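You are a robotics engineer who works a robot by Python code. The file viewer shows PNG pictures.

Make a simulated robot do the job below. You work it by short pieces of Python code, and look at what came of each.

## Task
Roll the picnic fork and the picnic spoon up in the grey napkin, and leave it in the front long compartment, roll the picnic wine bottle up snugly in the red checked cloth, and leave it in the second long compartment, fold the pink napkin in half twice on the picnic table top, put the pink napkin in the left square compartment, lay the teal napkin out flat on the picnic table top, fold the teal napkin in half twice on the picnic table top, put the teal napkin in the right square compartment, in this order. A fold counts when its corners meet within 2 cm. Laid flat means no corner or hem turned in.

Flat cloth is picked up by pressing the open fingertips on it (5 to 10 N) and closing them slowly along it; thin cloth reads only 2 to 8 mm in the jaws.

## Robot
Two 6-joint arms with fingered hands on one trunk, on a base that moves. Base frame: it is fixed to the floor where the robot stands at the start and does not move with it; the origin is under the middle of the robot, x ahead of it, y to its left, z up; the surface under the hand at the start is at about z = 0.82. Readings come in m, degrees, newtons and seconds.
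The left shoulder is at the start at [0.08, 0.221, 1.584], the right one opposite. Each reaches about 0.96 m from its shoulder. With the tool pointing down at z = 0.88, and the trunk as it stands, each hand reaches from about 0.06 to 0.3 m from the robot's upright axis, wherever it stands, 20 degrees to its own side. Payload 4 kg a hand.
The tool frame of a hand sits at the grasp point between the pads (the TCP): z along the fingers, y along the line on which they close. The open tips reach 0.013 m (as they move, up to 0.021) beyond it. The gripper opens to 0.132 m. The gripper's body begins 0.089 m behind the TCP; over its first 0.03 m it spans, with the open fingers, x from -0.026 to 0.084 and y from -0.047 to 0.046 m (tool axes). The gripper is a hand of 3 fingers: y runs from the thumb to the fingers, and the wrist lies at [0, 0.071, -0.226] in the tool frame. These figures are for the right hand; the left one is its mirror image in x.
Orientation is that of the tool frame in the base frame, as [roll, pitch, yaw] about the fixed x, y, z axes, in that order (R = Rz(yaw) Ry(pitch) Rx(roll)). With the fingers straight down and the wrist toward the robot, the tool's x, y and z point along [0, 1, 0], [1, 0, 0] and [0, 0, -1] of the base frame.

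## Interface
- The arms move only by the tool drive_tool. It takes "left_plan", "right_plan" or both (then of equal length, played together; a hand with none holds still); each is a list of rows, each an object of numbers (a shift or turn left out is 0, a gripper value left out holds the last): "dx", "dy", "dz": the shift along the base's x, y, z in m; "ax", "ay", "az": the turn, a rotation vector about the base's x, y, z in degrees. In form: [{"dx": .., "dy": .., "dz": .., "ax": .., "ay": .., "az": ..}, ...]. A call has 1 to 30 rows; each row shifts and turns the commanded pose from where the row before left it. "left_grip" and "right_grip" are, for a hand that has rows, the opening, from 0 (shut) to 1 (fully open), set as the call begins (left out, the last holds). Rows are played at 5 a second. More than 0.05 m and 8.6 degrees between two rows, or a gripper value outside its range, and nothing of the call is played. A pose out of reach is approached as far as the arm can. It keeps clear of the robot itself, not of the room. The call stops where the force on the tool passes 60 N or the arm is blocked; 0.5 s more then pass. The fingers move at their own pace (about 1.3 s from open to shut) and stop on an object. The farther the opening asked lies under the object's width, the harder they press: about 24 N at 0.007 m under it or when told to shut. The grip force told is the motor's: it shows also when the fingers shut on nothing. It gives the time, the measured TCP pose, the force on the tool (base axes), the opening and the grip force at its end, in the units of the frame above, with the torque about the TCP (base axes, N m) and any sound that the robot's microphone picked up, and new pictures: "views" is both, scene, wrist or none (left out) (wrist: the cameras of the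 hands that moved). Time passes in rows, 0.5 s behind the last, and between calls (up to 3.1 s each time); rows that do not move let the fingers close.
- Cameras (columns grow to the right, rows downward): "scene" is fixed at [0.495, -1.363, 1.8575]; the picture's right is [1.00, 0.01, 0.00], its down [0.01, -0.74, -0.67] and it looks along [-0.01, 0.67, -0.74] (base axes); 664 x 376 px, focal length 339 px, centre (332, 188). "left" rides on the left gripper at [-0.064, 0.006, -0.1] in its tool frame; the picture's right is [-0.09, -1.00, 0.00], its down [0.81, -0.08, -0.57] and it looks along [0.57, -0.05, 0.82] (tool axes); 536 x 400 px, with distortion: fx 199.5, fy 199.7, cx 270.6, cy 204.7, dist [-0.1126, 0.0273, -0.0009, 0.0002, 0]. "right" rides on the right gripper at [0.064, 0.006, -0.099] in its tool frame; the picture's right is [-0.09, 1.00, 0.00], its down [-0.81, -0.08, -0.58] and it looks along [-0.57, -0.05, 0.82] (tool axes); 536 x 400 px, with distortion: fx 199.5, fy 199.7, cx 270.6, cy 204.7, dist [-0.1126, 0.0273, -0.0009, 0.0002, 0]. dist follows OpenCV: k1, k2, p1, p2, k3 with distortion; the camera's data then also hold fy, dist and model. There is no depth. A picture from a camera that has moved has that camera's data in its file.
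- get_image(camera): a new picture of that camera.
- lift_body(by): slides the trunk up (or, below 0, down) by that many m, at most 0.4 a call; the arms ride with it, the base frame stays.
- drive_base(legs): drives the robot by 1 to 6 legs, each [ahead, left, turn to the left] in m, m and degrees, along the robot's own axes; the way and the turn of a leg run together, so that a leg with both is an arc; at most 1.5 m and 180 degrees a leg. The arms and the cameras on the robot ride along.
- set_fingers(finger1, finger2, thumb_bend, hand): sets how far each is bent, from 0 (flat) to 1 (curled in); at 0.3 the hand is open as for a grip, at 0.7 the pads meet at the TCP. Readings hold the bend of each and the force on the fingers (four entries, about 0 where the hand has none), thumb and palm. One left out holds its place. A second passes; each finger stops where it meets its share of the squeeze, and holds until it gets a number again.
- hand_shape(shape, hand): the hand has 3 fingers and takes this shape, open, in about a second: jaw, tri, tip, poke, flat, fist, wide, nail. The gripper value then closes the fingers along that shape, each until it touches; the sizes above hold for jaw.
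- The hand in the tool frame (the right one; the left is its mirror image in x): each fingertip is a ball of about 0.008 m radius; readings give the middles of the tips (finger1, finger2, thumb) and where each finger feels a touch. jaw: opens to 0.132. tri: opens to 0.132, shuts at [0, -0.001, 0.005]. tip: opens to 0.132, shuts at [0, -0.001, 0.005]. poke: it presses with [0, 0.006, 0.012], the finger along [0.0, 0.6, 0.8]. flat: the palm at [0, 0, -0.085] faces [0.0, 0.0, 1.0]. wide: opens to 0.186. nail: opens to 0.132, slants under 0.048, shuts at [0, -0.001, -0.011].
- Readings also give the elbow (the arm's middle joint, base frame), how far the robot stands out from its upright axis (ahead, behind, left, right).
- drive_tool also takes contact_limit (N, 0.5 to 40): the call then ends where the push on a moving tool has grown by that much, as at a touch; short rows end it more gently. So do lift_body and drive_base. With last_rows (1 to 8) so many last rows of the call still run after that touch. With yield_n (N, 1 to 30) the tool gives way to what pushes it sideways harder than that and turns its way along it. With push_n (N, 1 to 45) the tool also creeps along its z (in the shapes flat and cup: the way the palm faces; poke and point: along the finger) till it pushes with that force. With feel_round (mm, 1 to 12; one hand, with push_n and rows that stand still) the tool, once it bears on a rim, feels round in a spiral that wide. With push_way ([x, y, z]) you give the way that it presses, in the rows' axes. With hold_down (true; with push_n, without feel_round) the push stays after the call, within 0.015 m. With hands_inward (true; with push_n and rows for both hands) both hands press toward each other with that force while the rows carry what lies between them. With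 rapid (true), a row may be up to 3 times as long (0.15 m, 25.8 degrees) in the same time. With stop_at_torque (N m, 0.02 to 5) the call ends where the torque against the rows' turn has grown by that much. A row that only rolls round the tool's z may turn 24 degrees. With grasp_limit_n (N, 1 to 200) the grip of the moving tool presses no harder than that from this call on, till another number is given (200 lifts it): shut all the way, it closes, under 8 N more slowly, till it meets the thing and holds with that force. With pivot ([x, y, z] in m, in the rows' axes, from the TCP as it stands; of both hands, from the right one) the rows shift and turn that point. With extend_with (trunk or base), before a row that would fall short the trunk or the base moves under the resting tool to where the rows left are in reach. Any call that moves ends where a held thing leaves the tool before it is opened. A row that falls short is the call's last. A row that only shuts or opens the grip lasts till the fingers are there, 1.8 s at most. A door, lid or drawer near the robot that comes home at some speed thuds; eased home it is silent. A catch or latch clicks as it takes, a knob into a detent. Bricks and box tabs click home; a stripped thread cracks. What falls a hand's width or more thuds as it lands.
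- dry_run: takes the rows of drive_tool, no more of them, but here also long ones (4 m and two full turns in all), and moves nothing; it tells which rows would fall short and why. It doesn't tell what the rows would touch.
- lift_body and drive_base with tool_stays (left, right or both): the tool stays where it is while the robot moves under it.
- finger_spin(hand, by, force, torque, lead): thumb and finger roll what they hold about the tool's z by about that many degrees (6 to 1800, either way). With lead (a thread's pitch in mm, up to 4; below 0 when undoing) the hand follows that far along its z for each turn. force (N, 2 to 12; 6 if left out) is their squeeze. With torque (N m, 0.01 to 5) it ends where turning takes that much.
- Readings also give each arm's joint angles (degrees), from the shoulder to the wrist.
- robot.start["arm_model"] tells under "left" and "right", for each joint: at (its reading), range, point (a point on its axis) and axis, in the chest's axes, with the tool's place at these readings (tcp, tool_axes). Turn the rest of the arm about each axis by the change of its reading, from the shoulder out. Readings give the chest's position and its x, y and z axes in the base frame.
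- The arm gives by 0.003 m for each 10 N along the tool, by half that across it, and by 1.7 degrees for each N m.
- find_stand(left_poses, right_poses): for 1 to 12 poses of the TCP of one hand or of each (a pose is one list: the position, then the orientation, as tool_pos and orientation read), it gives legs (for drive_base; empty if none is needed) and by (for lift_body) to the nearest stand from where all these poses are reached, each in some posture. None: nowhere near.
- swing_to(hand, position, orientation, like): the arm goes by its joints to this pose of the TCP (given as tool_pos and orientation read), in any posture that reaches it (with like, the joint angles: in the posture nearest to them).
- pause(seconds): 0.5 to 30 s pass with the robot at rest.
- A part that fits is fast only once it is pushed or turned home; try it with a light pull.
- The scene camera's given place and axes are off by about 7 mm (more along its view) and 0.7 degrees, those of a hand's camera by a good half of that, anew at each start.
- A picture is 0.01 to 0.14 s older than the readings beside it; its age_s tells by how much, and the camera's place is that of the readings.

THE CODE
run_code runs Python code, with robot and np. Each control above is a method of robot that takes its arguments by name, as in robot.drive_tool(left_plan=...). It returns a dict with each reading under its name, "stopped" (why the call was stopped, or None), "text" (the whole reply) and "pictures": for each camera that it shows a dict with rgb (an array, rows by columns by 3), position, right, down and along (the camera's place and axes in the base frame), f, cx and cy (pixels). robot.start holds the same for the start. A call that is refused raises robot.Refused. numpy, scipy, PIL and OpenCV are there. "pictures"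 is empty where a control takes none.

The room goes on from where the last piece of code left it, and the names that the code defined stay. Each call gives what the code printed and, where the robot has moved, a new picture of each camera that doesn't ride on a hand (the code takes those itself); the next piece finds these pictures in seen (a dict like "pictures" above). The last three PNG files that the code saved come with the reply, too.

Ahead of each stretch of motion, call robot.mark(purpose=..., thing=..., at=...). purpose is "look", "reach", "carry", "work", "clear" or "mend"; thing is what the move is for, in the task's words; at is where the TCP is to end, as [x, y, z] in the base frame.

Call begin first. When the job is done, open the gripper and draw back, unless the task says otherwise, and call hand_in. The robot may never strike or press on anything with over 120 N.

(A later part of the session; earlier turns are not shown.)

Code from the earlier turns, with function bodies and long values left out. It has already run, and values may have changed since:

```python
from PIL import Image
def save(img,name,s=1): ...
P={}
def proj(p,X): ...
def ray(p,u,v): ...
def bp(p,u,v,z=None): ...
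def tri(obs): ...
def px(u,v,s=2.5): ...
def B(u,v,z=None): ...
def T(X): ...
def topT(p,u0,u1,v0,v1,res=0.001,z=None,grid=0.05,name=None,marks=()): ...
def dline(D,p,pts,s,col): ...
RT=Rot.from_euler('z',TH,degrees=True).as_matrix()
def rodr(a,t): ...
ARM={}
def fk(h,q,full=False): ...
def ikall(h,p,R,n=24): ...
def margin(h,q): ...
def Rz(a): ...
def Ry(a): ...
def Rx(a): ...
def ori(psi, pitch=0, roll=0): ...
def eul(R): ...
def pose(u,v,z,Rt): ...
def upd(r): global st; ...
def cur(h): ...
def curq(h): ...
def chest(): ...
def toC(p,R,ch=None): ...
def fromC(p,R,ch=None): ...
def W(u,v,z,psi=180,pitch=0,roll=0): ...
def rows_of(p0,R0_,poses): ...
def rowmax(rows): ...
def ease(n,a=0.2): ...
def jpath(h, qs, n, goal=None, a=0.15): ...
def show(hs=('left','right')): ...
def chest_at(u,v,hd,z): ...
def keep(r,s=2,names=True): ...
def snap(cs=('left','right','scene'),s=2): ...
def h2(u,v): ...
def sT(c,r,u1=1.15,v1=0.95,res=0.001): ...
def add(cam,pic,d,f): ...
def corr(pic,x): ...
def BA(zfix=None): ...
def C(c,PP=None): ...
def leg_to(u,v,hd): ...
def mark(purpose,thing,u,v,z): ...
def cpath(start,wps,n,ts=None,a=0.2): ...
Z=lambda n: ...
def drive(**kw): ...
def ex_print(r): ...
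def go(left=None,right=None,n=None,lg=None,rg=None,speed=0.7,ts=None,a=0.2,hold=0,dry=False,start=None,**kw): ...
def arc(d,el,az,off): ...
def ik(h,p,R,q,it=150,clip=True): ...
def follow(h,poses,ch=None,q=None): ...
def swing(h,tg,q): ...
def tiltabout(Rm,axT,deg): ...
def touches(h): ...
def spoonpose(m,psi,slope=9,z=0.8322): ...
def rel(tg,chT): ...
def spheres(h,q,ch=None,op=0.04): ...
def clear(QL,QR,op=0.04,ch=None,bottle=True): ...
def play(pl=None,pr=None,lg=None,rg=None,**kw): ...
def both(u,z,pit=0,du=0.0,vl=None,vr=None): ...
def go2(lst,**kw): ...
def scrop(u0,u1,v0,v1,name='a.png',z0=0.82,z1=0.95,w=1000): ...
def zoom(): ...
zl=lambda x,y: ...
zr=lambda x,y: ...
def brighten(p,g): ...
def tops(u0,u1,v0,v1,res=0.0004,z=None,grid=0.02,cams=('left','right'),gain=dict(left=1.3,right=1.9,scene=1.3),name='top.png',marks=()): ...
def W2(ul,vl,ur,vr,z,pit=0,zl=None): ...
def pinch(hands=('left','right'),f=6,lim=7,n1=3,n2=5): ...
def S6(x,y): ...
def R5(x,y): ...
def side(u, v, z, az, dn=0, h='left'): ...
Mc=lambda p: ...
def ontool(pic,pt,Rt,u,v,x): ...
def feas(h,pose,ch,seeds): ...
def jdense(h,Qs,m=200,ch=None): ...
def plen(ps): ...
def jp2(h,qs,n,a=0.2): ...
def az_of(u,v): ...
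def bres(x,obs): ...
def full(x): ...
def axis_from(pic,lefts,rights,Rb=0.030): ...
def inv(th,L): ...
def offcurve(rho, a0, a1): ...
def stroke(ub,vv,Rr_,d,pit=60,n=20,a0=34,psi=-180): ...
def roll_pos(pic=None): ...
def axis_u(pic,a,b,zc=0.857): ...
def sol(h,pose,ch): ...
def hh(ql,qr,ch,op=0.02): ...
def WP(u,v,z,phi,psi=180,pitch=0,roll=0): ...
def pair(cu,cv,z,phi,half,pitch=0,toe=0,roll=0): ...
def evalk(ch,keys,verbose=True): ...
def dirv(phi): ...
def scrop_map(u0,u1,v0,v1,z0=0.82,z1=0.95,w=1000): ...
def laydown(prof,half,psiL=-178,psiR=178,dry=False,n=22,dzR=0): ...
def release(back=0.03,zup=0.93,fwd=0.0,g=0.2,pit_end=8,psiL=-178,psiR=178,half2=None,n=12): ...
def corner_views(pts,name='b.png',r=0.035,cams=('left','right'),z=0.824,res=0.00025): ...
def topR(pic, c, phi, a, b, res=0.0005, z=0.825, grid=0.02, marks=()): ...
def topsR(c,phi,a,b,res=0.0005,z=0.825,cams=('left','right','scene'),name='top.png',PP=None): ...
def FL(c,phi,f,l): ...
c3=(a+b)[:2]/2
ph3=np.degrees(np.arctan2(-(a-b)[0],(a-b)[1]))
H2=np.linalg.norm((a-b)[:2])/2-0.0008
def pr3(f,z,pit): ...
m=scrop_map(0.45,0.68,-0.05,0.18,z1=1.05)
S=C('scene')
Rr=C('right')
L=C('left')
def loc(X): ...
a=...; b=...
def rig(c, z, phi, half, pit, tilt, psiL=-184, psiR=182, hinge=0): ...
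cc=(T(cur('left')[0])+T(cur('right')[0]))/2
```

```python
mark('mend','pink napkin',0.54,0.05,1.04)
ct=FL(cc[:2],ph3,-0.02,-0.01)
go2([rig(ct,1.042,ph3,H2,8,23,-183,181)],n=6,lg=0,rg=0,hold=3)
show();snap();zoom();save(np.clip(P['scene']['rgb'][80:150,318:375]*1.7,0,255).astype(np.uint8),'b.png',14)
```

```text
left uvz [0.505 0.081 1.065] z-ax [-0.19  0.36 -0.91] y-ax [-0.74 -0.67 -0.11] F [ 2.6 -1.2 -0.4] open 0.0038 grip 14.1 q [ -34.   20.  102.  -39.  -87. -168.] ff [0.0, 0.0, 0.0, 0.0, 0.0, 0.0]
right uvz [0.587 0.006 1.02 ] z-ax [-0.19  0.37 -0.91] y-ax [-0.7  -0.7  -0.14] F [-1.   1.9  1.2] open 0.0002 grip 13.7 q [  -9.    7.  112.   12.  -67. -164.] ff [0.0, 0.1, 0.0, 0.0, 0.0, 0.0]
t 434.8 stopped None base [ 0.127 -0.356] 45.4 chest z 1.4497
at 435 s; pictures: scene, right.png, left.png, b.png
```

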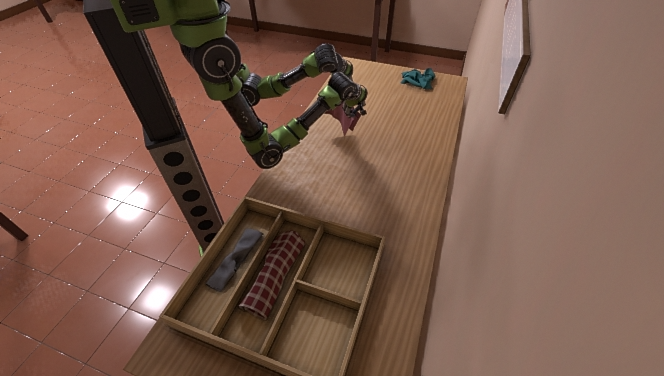

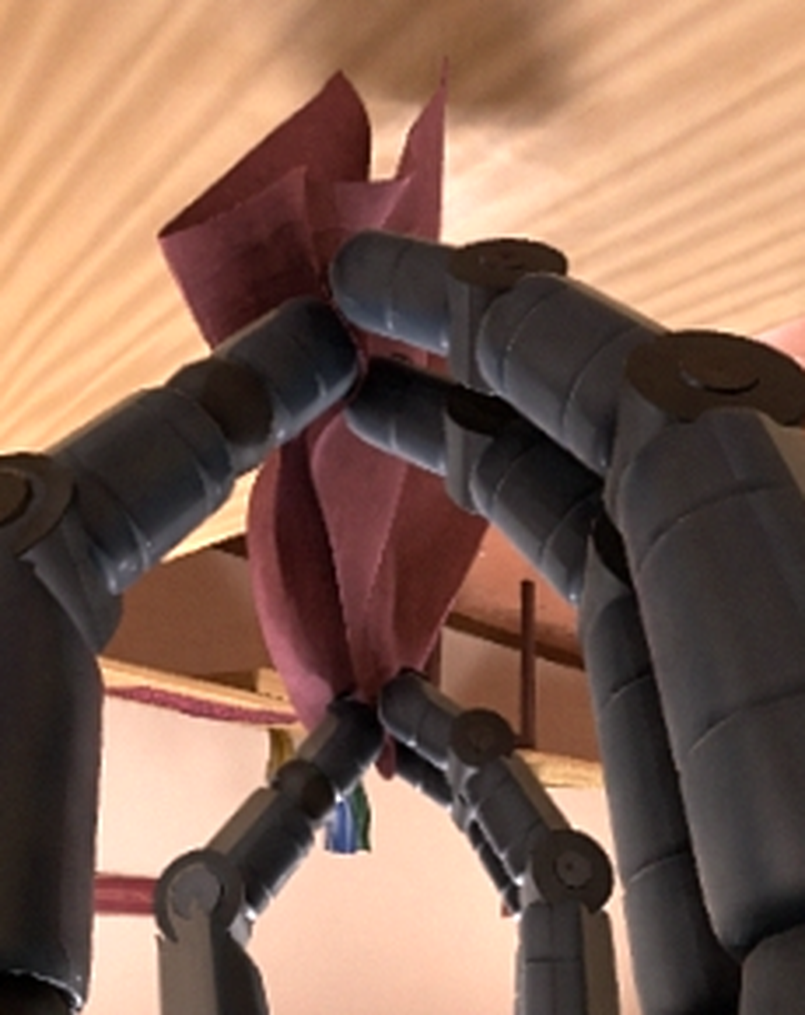

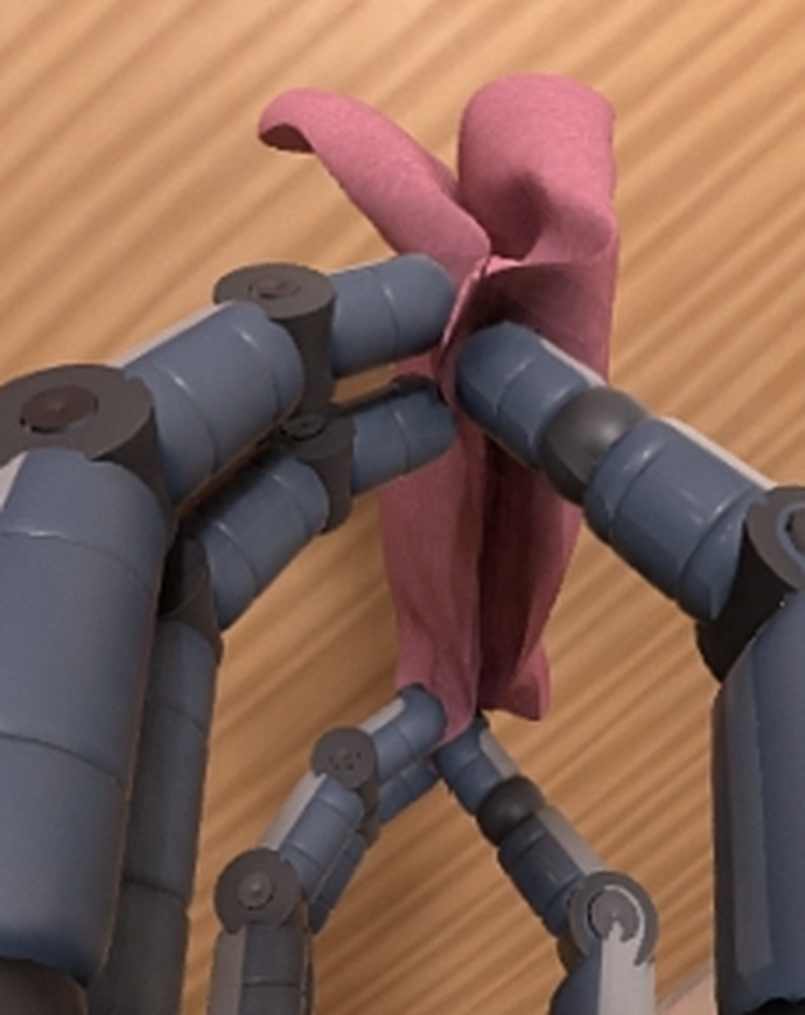

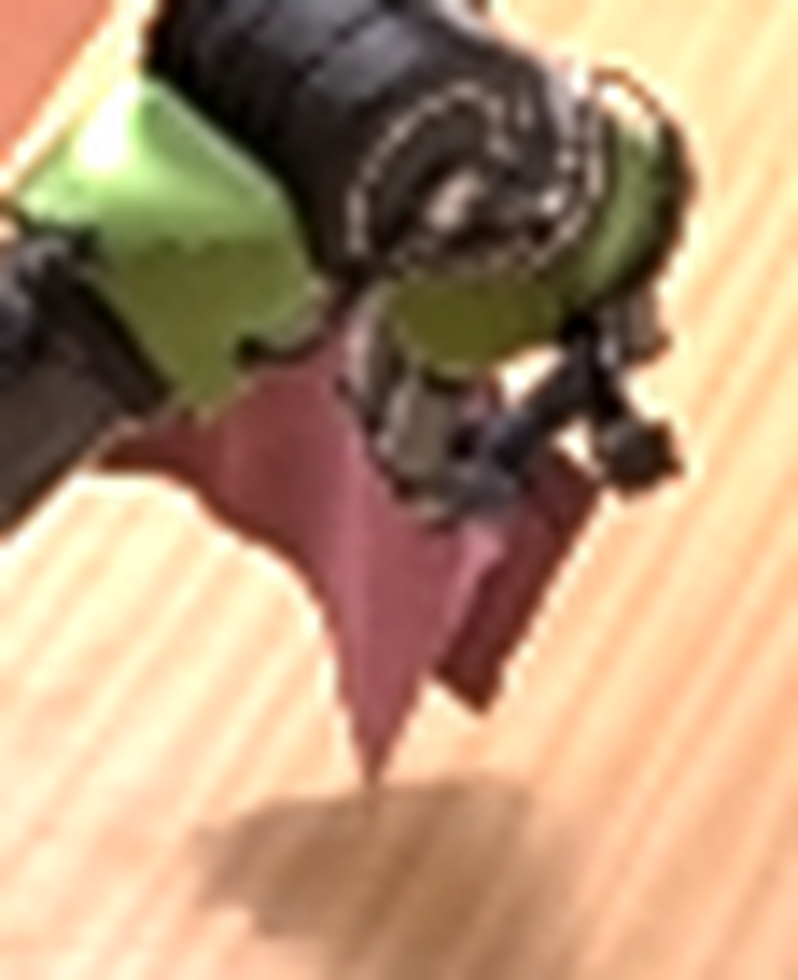

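```python
m=lambda x,y:(318+(x+0.5)/14-0.5,80+(y+0.5)/14-0.5)
S=C('scene');Rr=C('right');L=C('left')
cc=(T(cur('left')[0])+T(cur('right')[0]))/2
def loc2(X):return (Rx(-23)@Rz(-ph3)@(T(X)-cc)).round(3)
for a in[(372,790),(483,712),(435,680),(597,490)]:
    for b in[(445,58),(340,70),(160,235),(372,130)]:
        X,e=tri([(S,*m(*a)),(Rr,*zr(*b))])
        if e[0]<0.006:print(a,b,loc2(X),T(X).round(3),round(e[0],4))
X,e=tri([(S,*m(92,465)),(L,*zl(260,130))]);print(loc2(X),e)
save(np.clip(P['right']['rgb'][95:200,205:320]*2.6,0,255).astype(np.uint8),'a.png',8)
```

```text
(372, 790) (445, 58) [-0.011 -0.08  -0.154] [0.548 0.026 0.869] 0.0004
(372, 790) (372, 130) [ 0.03  -0.037 -0.246] [0.52  0.108 0.801] 0.0032
(483, 712) (340, 70) [ 0.018 -0.085 -0.114] [0.582 0.034 0.904] 0.0005
(435, 680) (445, 58) [-0.016 -0.093 -0.064] [ 0.58  -0.009  0.947] 0.0022
(435, 680) (372, 130) [ 0.01  -0.066 -0.119] [0.563 0.042 0.907] 0.0
(597, 490) (445, 58) [-0.019 -0.121  0.085] [ 0.639 -0.068  1.074] 0.0012
(597, 490) (340, 70) [-0.017 -0.119  0.081] [ 0.639 -0.064  1.07 ] 0.0006
(597, 490) (160, 235) [ 0.022 -0.087  0.013] [0.623 0.002 1.021] 0.0006
(597, 490) (372, 130) [-0.017 -0.119  0.082] [ 0.638 -0.064  1.071] 0.0014
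[-0.047  0.063 -0.153] [np.float64(0.0017449426719453418), np.float64(0.0017449426719454671)]
at 435 s; pictures: a.png
```

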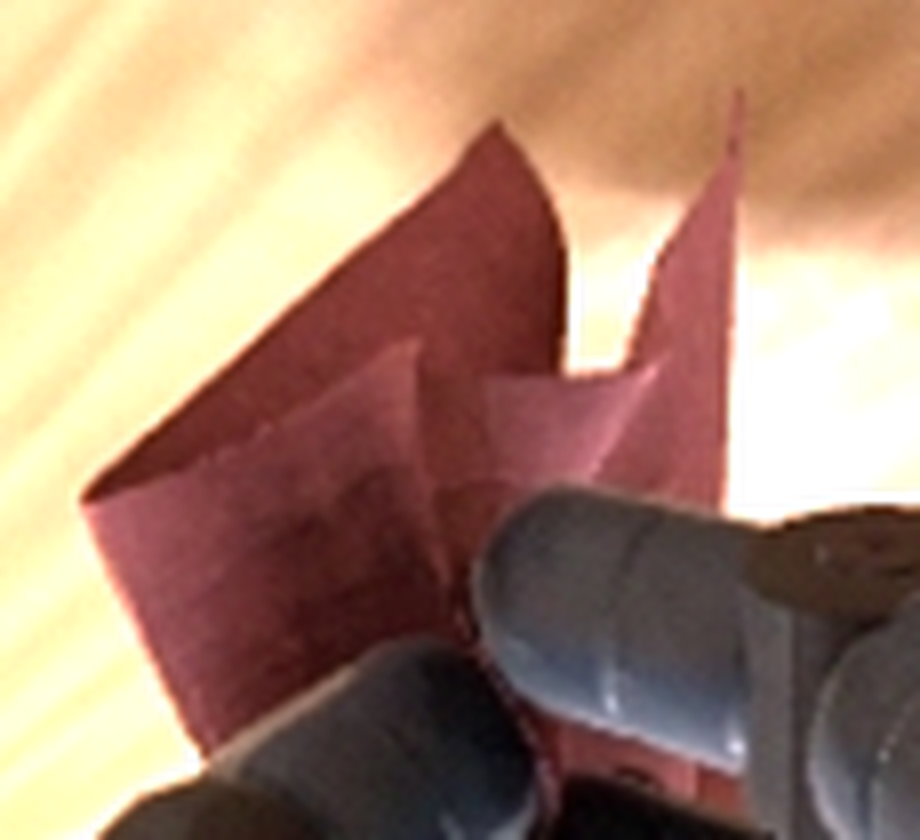

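```python
def prof_rig(prof,c,phi,half,lat=0):
    return [rig(FL(c,phi,-k,lat*k/prof[-1][0]),z,phi,half,pit,tl,-183,181,hg) for k,z,pit,hg,tl in prof]
prof=[(0.018,1.0,10,3,23),(0.048,0.98,13,20,23),(0.108,0.935,18,48,22),(0.16,0.891,24,70,21),(0.196,0.863,28,84,20),(0.214,0.856,29,90,19)]
wl=prof_rig(prof,cc[:2],ph3,H2);evalk(chest(),wl);print([T(p).round(3) for p,R in wl[-1]])
```

```text
[-35, 15, 101, -41, -82, -162] [-9, 3, 109, 12, -59, -166] hh 0.008
     [-39, 10, 104, -48, -83, -152] [-9, -3, 111, 18, -53, -172] X0.017 hh 0.008
     [-47, -1, 107, -57, -83, -130] [-12, -13, 114, 19, -43, -172] X0.076 hh -0.000
     [-56, -10, 106, -64, -83, -109] [-20, -23, 114, 9, -26, -172] X0.069 hh -0.006
     [-64, -15, 103, -68, -84, -94] [-24, -29, 112, -2, -15, -172] X0.023 hh 0.004
     [-67, -17, 103, -69, -85, -89] [-28, -31, 112, -24, -13, -155] hh 0.008
[array([ 0.347, -0.091,  0.856]), array([ 0.456, -0.138,  0.856])]
at 435 s; pictures: none, as the robot has not moved
```

```python
def prof_rig(prof,c,phi,half):
    return [rig(FL(c,phi,-k,lt),z,phi+dy,half,pit,tl,-183,181,hg) for k,lt,z,pit,hg,tl,dy in prof]
for prof in ([(0.02,0.03,1.02,10,0,23,0),(0.045,0.05,0.99,12,10,22,-2),(0.075,0.055,0.968,14,28,21,-4),(0.13,0.055,0.925,18,52,19,-5),(0.18,0.05,0.886,24,72,18,-6),(0.214,0.047,0.862,28,84,18,-6),(0.232,0.045,0.856,30,90,18,-6)],):
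    wl=prof_rig(prof,cc[:2],ph3,H2);evalk(chest(),wl);print([T(p).round(3) for p,R in wl[-1]])
```

```text
[-32, 14, 107, -38, -83, -168] [-14, 4, 111, 7, -62, -159] hh 0.008
     [-32, 6, 111, -40, -78, -163] [-18, -1, 112, 2, -54, -157] hh 0.008
     [-35, -1, 115, -44, -76, -154] [-21, -6, 113, 1, -49, -159] hh 0.008
     [-41, -13, 117, -51, -71, -134] [-28, -15, 115, -10, -40, -156] hh 0.008
     [-50, -22, 115, -61, -68, -112] [-37, -23, 114, -36, -32, -134] hh 0.008
     [-60, -25, 111, -69, -72, -96] [-45, -28, 111, -59, -33, -112] hh 0.008
     [-66, -27, 109, -71, -76, -89] [-51, -30, 111, -68, -37, -104] hh 0.008
[array([ 0.305, -0.068,  0.856]), array([ 0.408, -0.128,  0.856])]
at 435 s; pictures: none, as the robot has not moved
```

```python
def prof_rig(prof,c,phi,half):
    return [rig(FL(c,phi,-k,lt),z,phi+dy,half,pit,tl,-181,181,hg) for k,lt,z,pit,hg,tl,dy in prof]
prof=[(-0.005,0.02,1.02,10,0,23,0),(0.012,0.033,0.992,12,10,22,-2),(0.042,0.038,0.97,14,28,21,-4),(0.097,0.038,0.927,18,52,19,-5),(0.147,0.034,0.887,24,72,18,-6),(0.181,0.031,0.862,28,84,18,-6),(0.198,0.03,0.856,30,90,18,-6)]
wl=prof_rig(prof,cc[:2],ph3,H2);ok=evalk(chest(),wl);print([T(p).round(3) for p,R in wl[-1]])
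if ok:
    mark('work','pink napkin',0.39,-0.083,0.856)
    go2(wl,n=26,a=0.15,lg=0,rg=0);show();snap();scrop(0.28,0.6,-0.2,0.15,z1=0.9);zoom()
```

```text
[-32, 17, 102, -39, -82, -166] [-12, 7, 107, 9, -61, -161] hh 0.005
     [-32, 11, 104, -41, -77, -161] [-15, 3, 107, 6, -54, -161] hh 0.005
     [-34, 5, 108, -45, -76, -152] [-17, -2, 109, 5, -50, -164] hh 0.005
     [-39, -7, 112, -51, -71, -134] [-22, -11, 112, -3, -40, -164] hh 0.005
     [-47, -16, 111, -60, -67, -113] [-30, -20, 112, -24, -29, -148] hh 0.005
     [-55, -20, 107, -68, -70, -97] [-36, -25, 110, -48, -26, -125] hh 0.005
     [-59, -22, 106, -71, -72, -91] [-41, -27, 110, -61, -28, -114] hh 0.005
[array([ 0.339, -0.053,  0.856]), array([ 0.442, -0.113,  0.856])]
left uvz [ 0.339 -0.054  0.856] z-ax [ 0.25  0.43 -0.87] y-ax [-0.46 -0.74 -0.5 ] F [ 1.5 -0.3 -0.1] open 0.0038 grip 14.2 q [-60. -22. 106. -71. -73. -91.] ff [0.0, 0.0, 0.0, 0.1, 0.1, 0.0]
right uvz [ 0.441 -0.111  0.855] z-ax [ 0.26  0.43 -0.87] y-ax [-0.43 -0.75 -0.5 ] F [-1.4  0.1  0.3] open 0.0002 grip 13.8 q [ -41.  -28.  110.  -62.  -28. -112.] ff [0.0, 0.0, 0.0, 0.0, 0.1, 0.0]
t 441.0 stopped None base [ 0.127 -0.356] 45.4 chest z 1.4498
at 441 s; pictures: scene, a.png, right.png, left.png
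```

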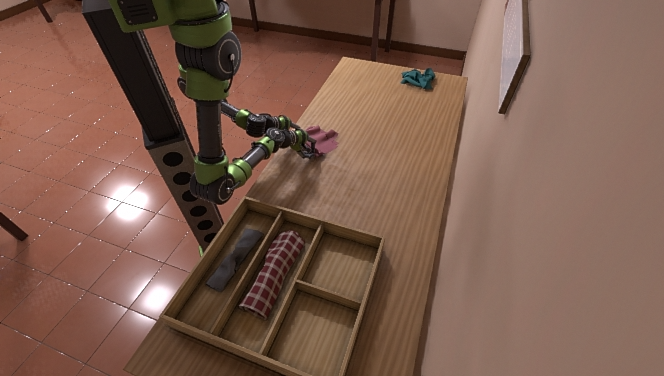

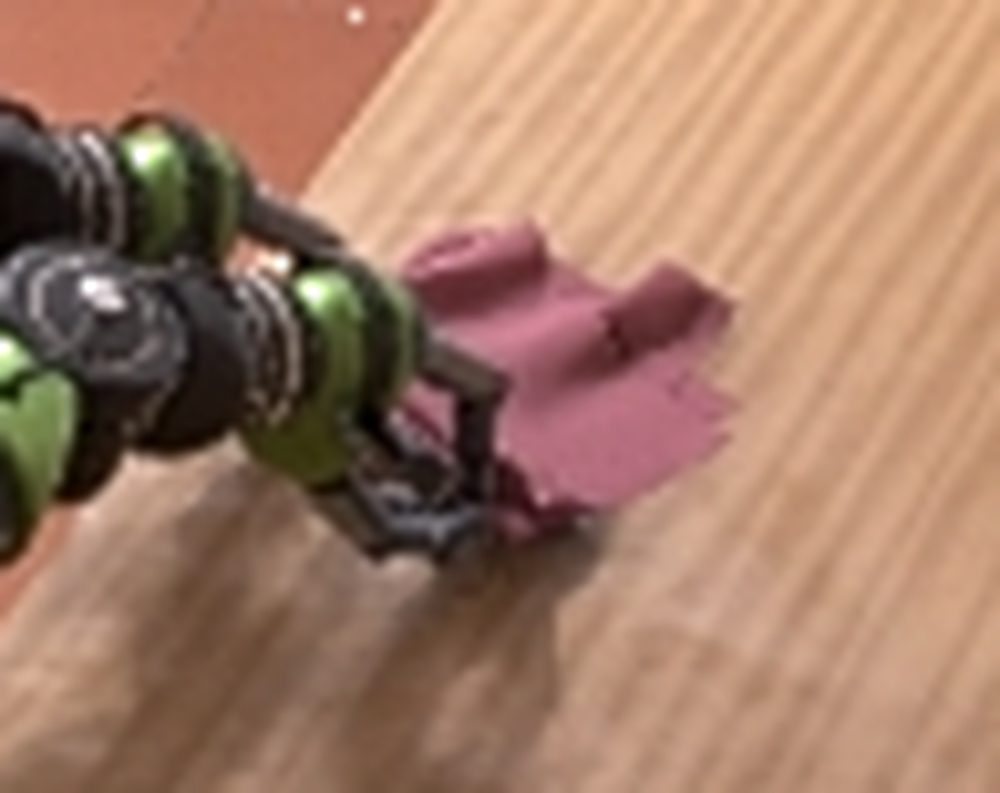

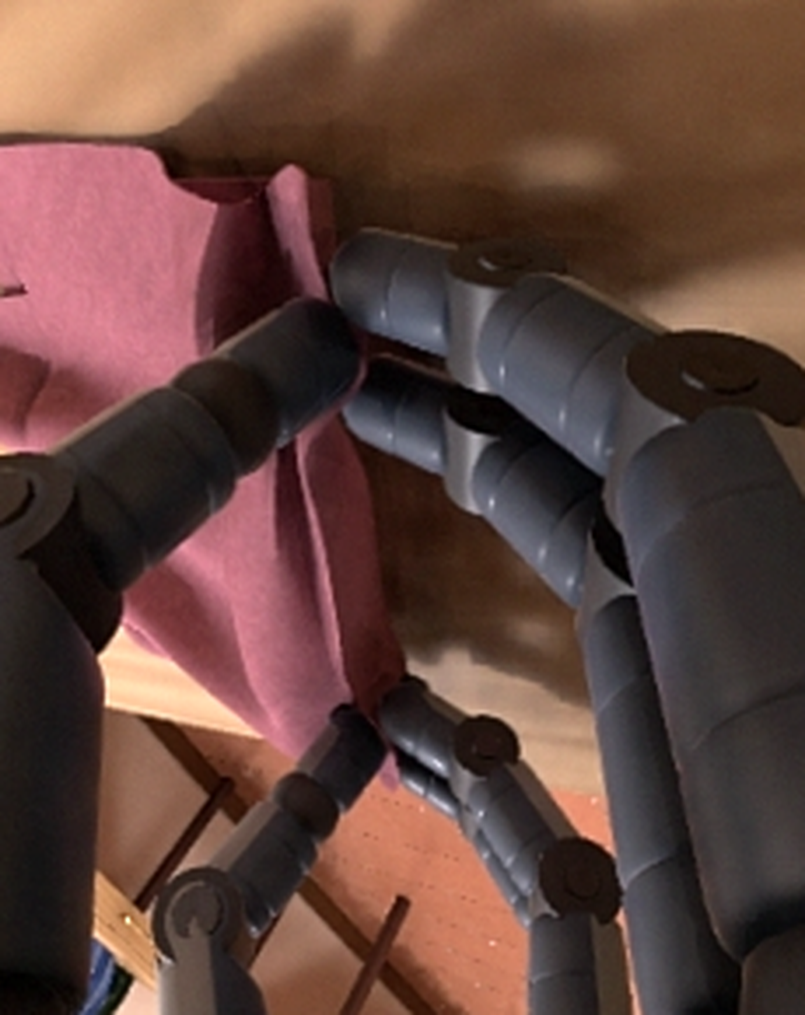

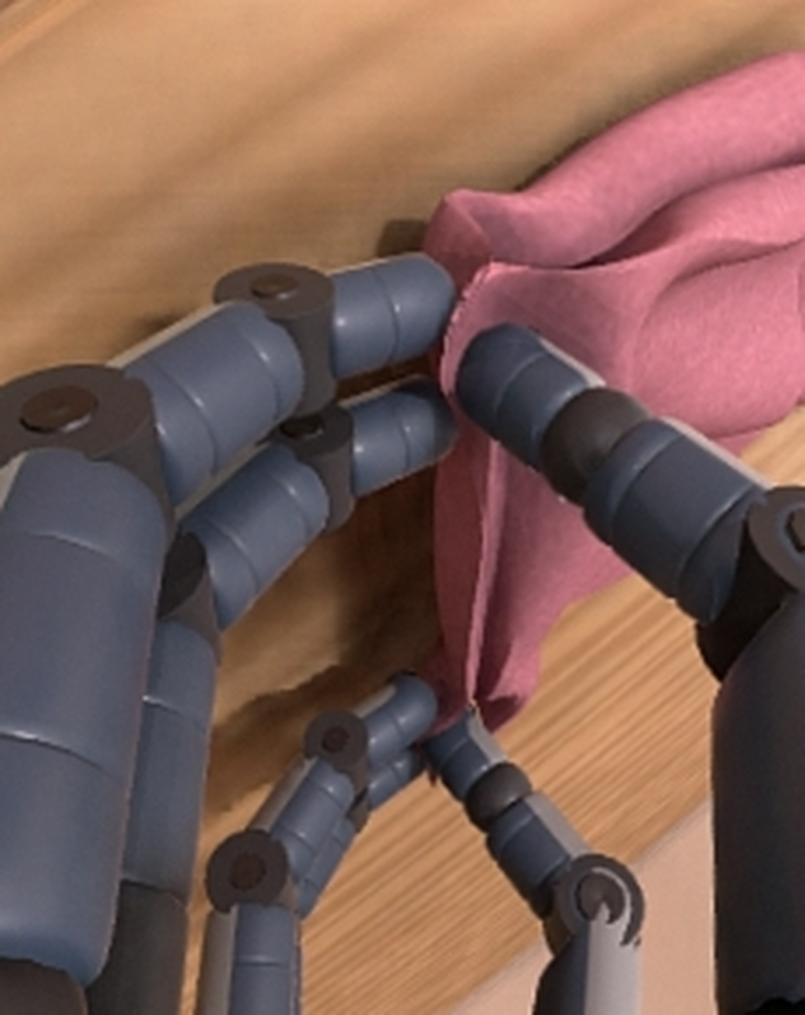

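```python
mark('clear','pink napkin',0.42,-0.05,0.95)
a=T(cur('left')[0]);b=T(cur('right')[0]);c=(a+b)[:2]/2;d=dirv(60.5);out={}
fin=pair(*FL(c,47,0.075,0.0),0.945,47,0.11,8,0)
for h,f in zip(('left','right'),fin):
    p,R=cur(h);D=RT@np.r_[d,0];out[h]=[(p-0.012*D+[0,0,0.003],R),(p-0.028*D+[0,0,0.02],R),f]
go(out['left'],out['right'],n=14,ts=[0,1.6,2.6,6],lg=0.22,rg=0.22)
show();snap();PP4=dict(P);topsR(FL(c,60,0.085,0),60,0.14,0.13,res=0.0005,z=0.83)
```

```text
left uvz [0.359 0.047 0.944] z-ax [ 0.1   0.1  -0.99] y-ax [-0.68 -0.72 -0.14] F [-0.2  0.6 -0.6] open 0.029 grip 0.2 q [ -21.  -13.  123.  -18.  -66. -156.] ff [0.0, 0.0, 0.0, 0.0, 0.0, 0.0]
right uvz [ 0.521 -0.103  0.946] z-ax [ 0.09  0.1  -0.99] y-ax [-0.67 -0.73 -0.14] F [-0.6 -0.   0.6] open 0.0287 grip 0.1 q [ -23.  -11.  122.  -17.  -65. -159.] ff [0.0, 0.1, 0.0, 0.0, 0.0, 0.1]
t 445.4 stopped None base [ 0.127 -0.356] 45.4 chest z 1.4498
at 445 s; pictures: scene, left.png, right.png, top.png
```

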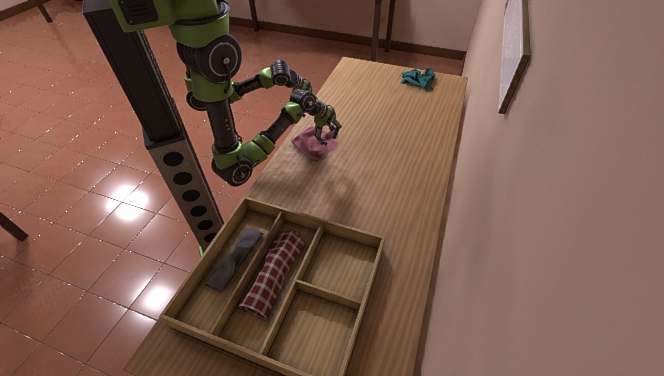

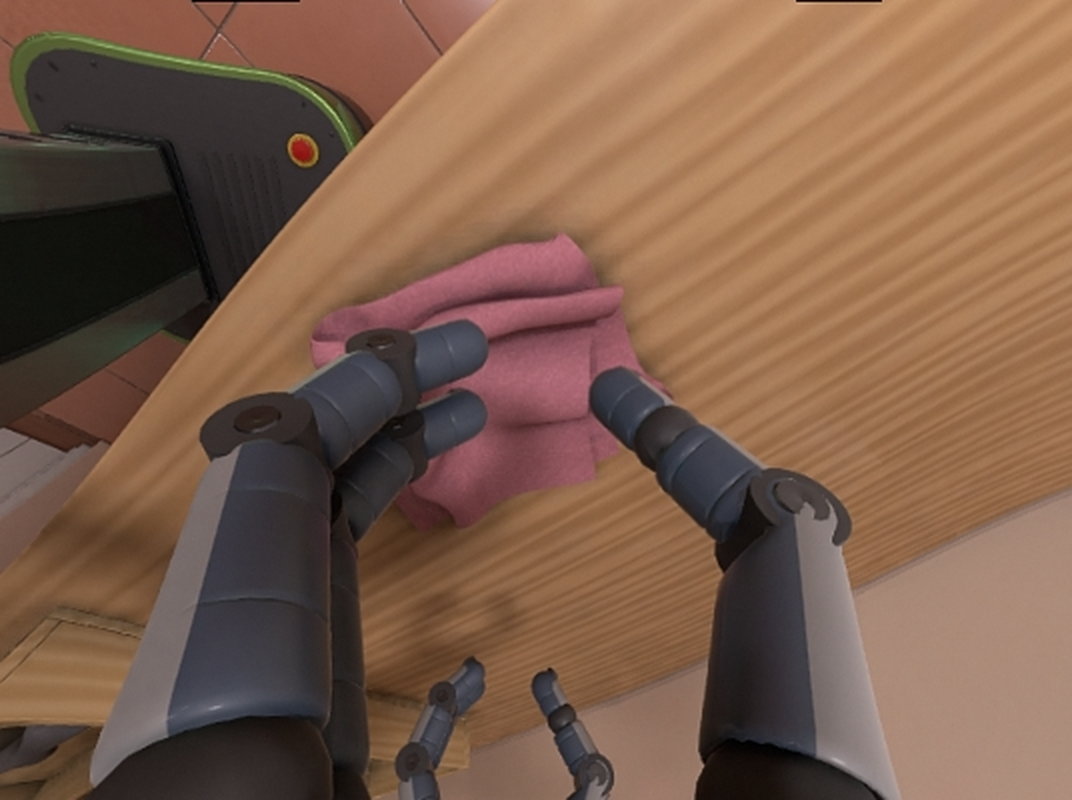

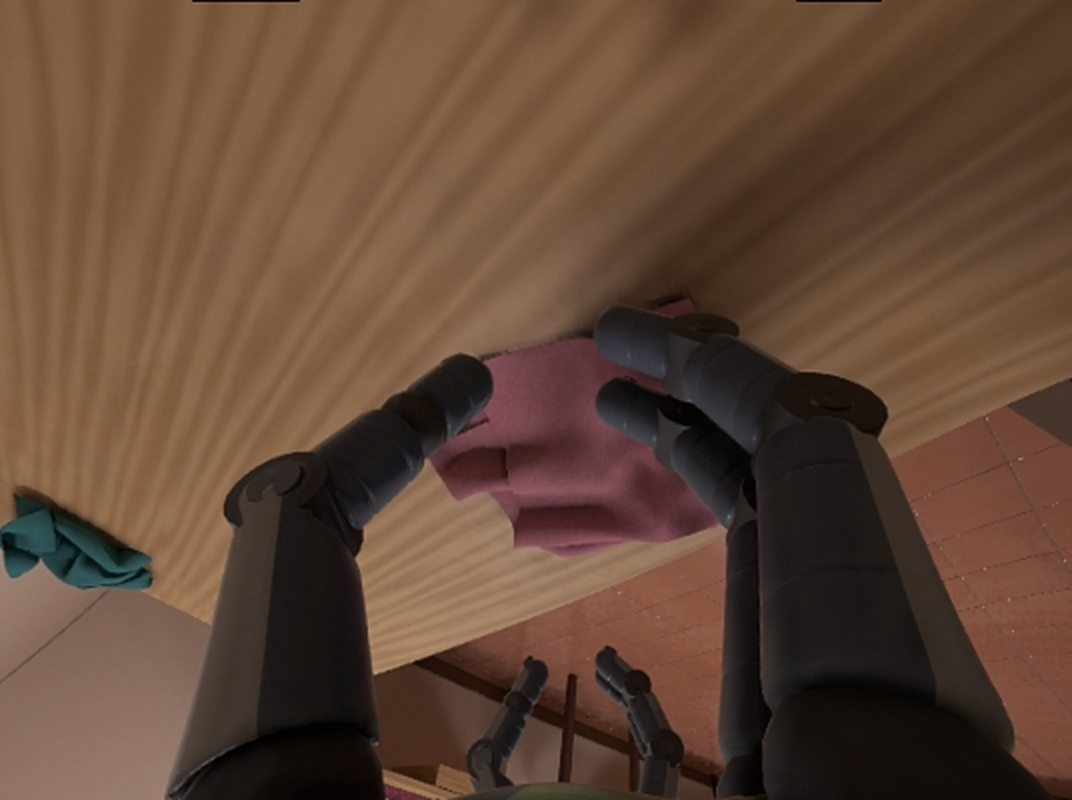

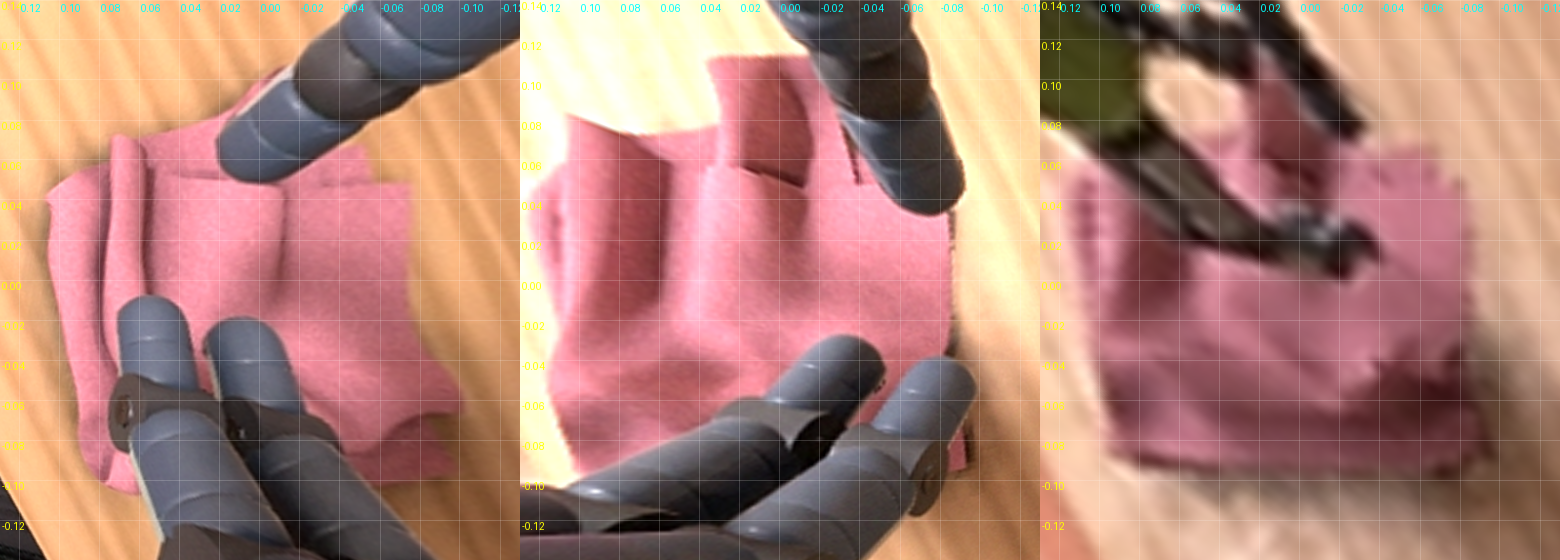

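```python
L=C('left');Rr=C('right');S=C('scene')
for nm,a,b in[('E1 top',(622,288),(514,545)),('E2 top',(562,234),(553,553)),('inner corner',(668,390),(457,500)),('inner corner',(668,390),(430,457))]:
    X,e=tri([(L,*h2(*a)),(Rr,*h2(*b))]);print(nm,T(X).round(3),np.round(e,4))
ch=chest_at(0,0,0,1.45)
for ps in(0,30,60):
    print('right psi',ps)
    q=np.array([-20,15,80,0,-100,40.])
    for x,l,z,pit in[(0.45,-0.15,0.93,10),(0.55,-0.15,1.02,10),(0.55,-0.15,1.02,25),(0.6,-0.15,1.02,25),(0.5,-0.15,0.93,30),(0.41,-0.15,0.855,35)]:
        q,e=ik('right',*toC(*W(x,l,z,ps,pit),ch),q);print('   ',(x,z,pit),q.round(),round(e,3))
save(np.clip(P['left']['rgb'][105:275,145:345]*1.4,0,255).astype(np.uint8),'a.png',5)
save(np.clip(P['right']['rgb'][140:290,200:375]*2.3,0,255).astype(np.uint8),'b.png',5.5)
```

```text
E1 top [0.397 0.09  0.848] [0.001 0.001]
E2 top [0.36  0.082 0.838] [0.002 0.002]
inner corner [0.466 0.078 0.853] [0.001 0.001]
inner corner [0.496 0.081 0.824] [0.004 0.004]
right psi 0
    (0.45, 0.93, 10) [ -10.    4.  109.    8. -115.   14.] 0.173
    (0.55, 1.02, 10) [  -7.   22.  101.    8. -115.   14.] 0.243
    (0.55, 1.02, 25) [  -9.   14.  111.    3. -115.   11.] 0.158
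    (0.6, 1.02, 25) [  -8.   21.  100.    3. -115.   10.] 0.136
    (0.5, 0.93, 30) [ -11.    0.  110.    2. -115.   12.] 0.036
    (0.41, 0.855, 35) [ -15.  -18.  114.    1. -101.   15.] 0.0
right psi 30
    (0.45, 0.93, 10) [ -16.    4.  108.  -18. -115.  -24.] 0.163
    (0.55, 1.02, 10) [ -14.   22.  100.  -25. -115.  -33.] 0.219
    (0.55, 1.02, 25) [ -14.   14.  110.  -23. -115.  -26.] 0.14
    (0.6, 1.02, 25) [ -13.   21.   99.  -22. -115.  -26.] 0.117
    (0.5, 0.93, 30) [ -16.    0.  110.  -19. -115.  -17.] 0.031
    (0.41, 0.855, 35) [ -23.  -17.  112.  -17. -103.   -4.] 0.0
right psi 60
    (0.45, 0.93, 10) [ -20.    2.  108.  -36. -115.  -55.] 0.087
    (0.55, 1.02, 10) [ -16.   20.  100.  -42. -115.  -67.] 0.123
    (0.55, 1.02, 25) [ -18.   12.  110.  -41. -115.  -57.] 0.058
    (0.6, 1.02, 25) [ -16.   19.  100.  -39. -115.  -56.] 0.036
    (0.5, 0.93, 30) [ -21.   -2.  110.  -36. -111.  -42.] 0.0
    (0.41, 0.855, 35) [-30. -18. 111. -35. -99. -23.] 0.0
at 445 s; pictures: a.png, b.png
```

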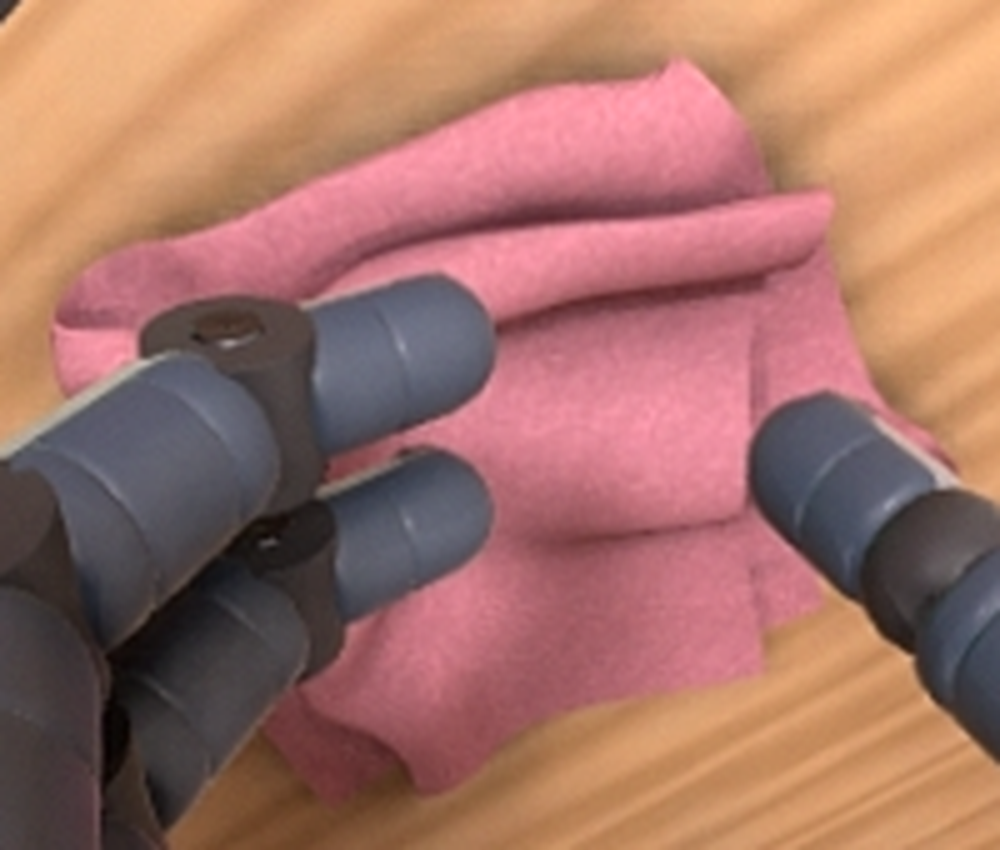

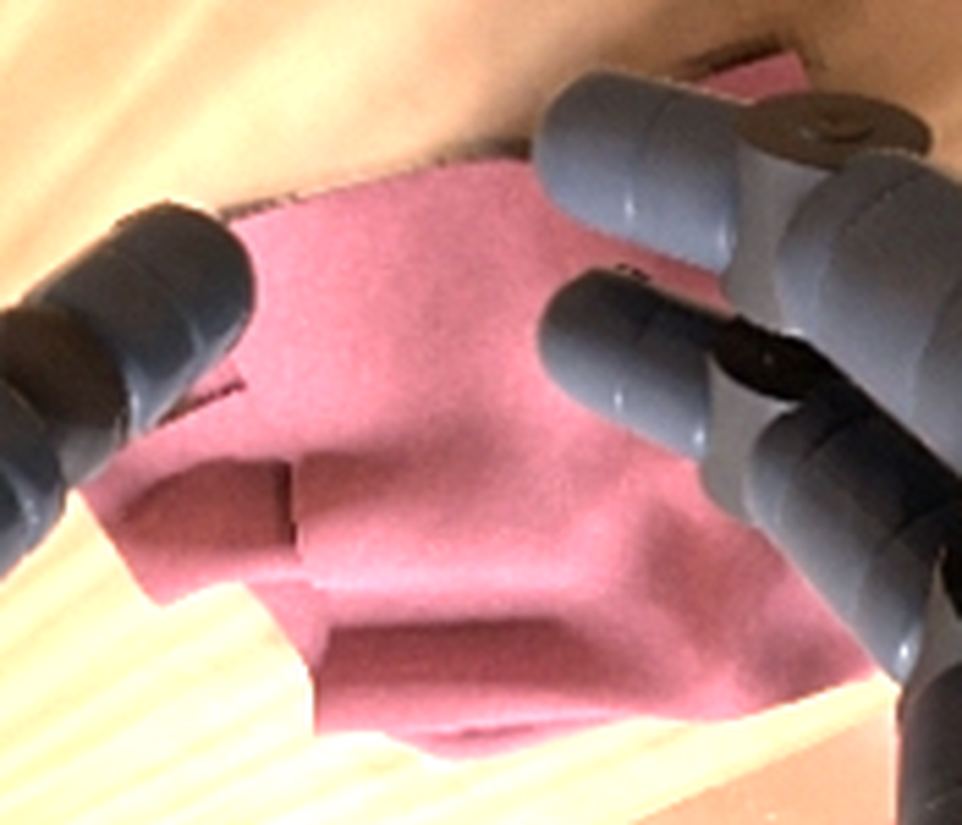

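```python
import inspect
snap(('left','right','scene'))
Image.fromarray(np.hstack([brighten(C('left'),1.4)['rgb'],brighten(C('right'),1.9)['rgb']])).resize((2144,800),Image.LANCZOS).save('a.png')
tops(0.28,0.58,-0.18,0.18,res=0.0005,cams=('left','right'),name='top.png')
save(P['scene']['rgb'],'s.png',2)
```

```text
at 445 s; pictures: right.png, top.png, s.png
```

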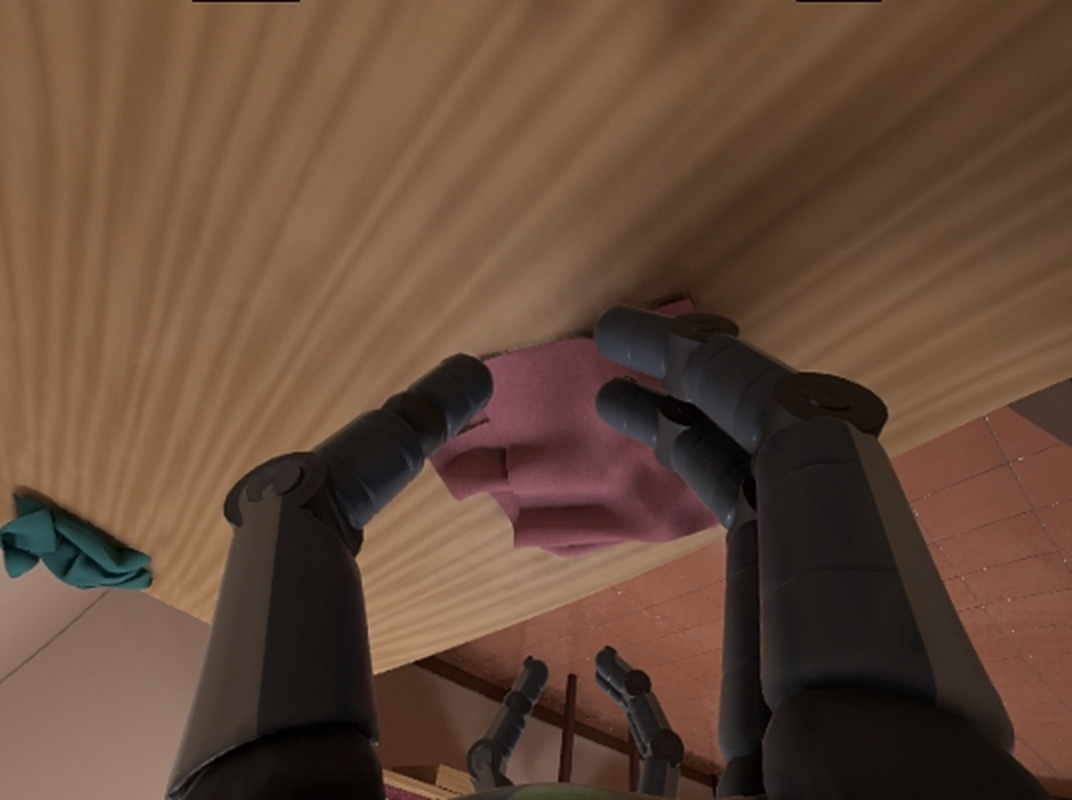

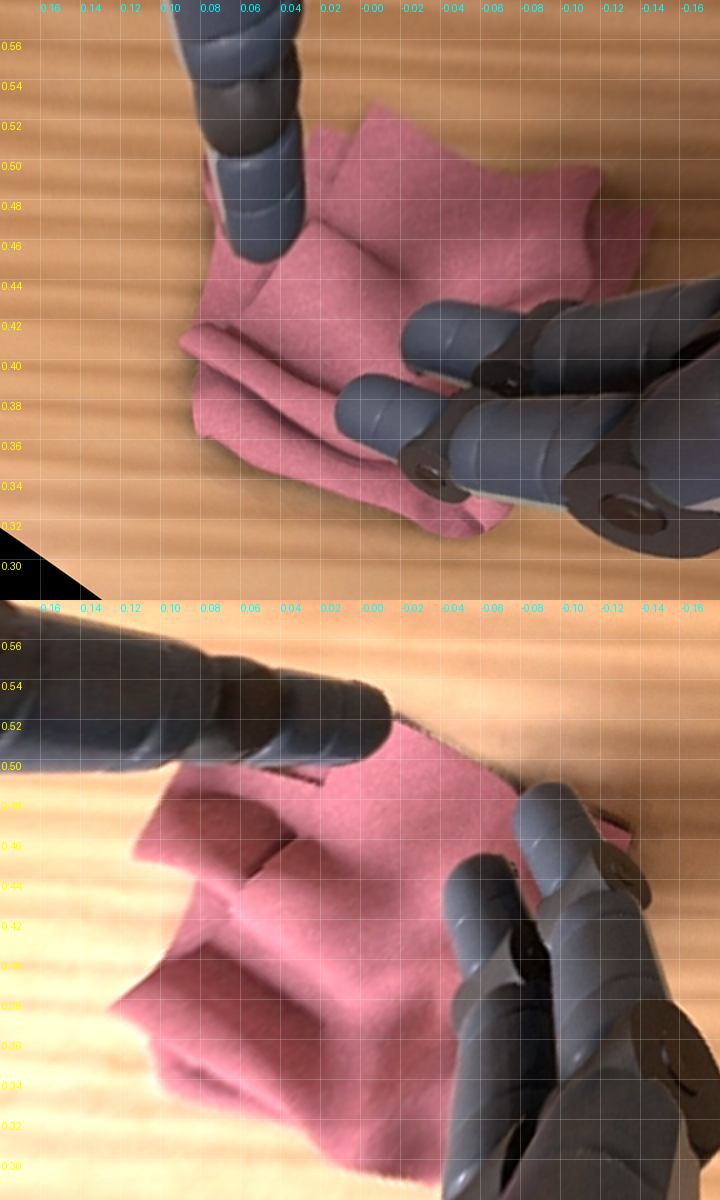

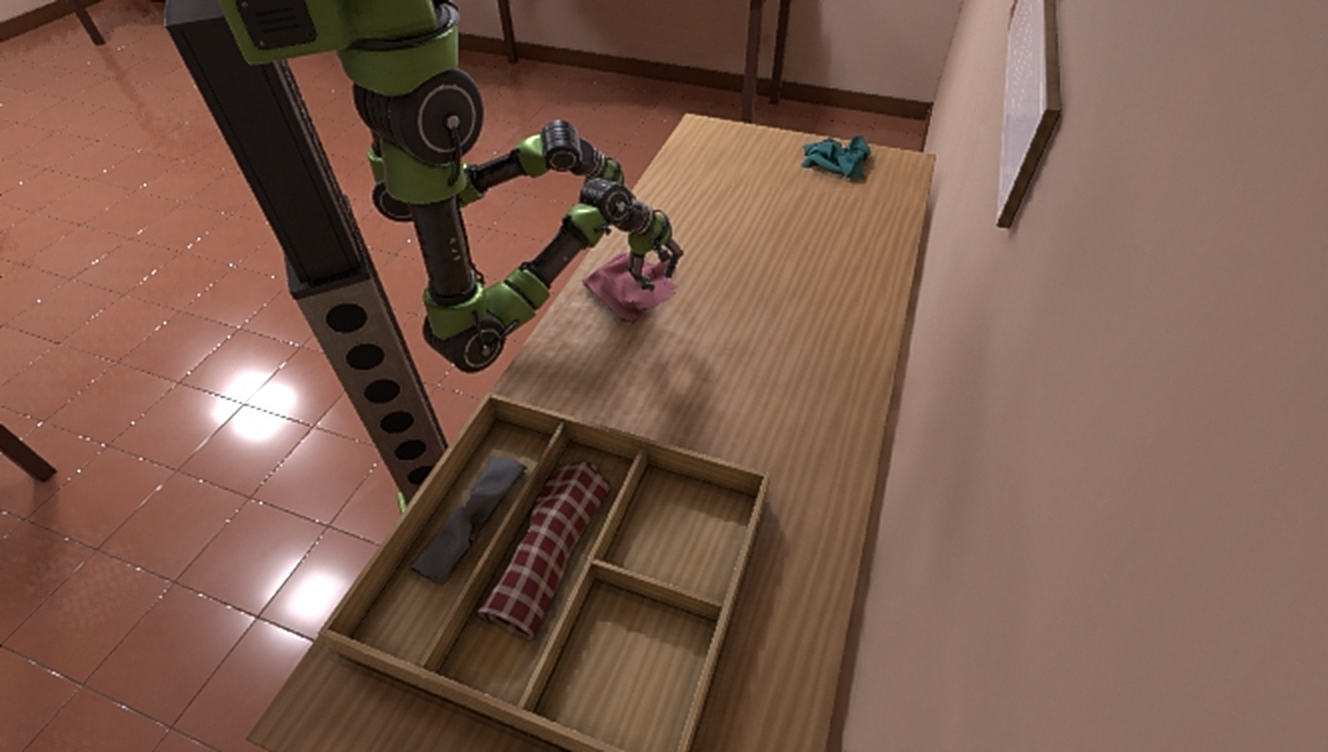

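View a.png

```text
The path a.png is not an absolute path, it should start with `/`. Maybe you meant /a.png?
```

```python
import os
print(os.getcwd())
save(np.clip(P['left']['rgb'][110:330,150:400]*1.6,0,255).astype(np.uint8),'left.png',4.5)
save(np.clip(P['right']['rgb'][130:300,190:380]*1.9,0,255).astype(np.uint8),'right.png',5.5)
scrop(0.28,0.56,-0.16,0.14,z1=0.87)
print(ARM['left']['rng'],curq('left'),curq('right'))
```

```text
/workdir/runs/start0
[[-107.  107.]
 [ -66.  124.]
 [   2.  147.]
 [-164.  164.]
 [-115.  115.]
 [-172.  172.]] [ -21.2  -12.9  122.9  -18.4  -65.6 -156.4] [ -22.8  -11.2  121.8  -16.6  -65.3 -158.6]
at 445 s; pictures: left.png, right.png, a.png
```

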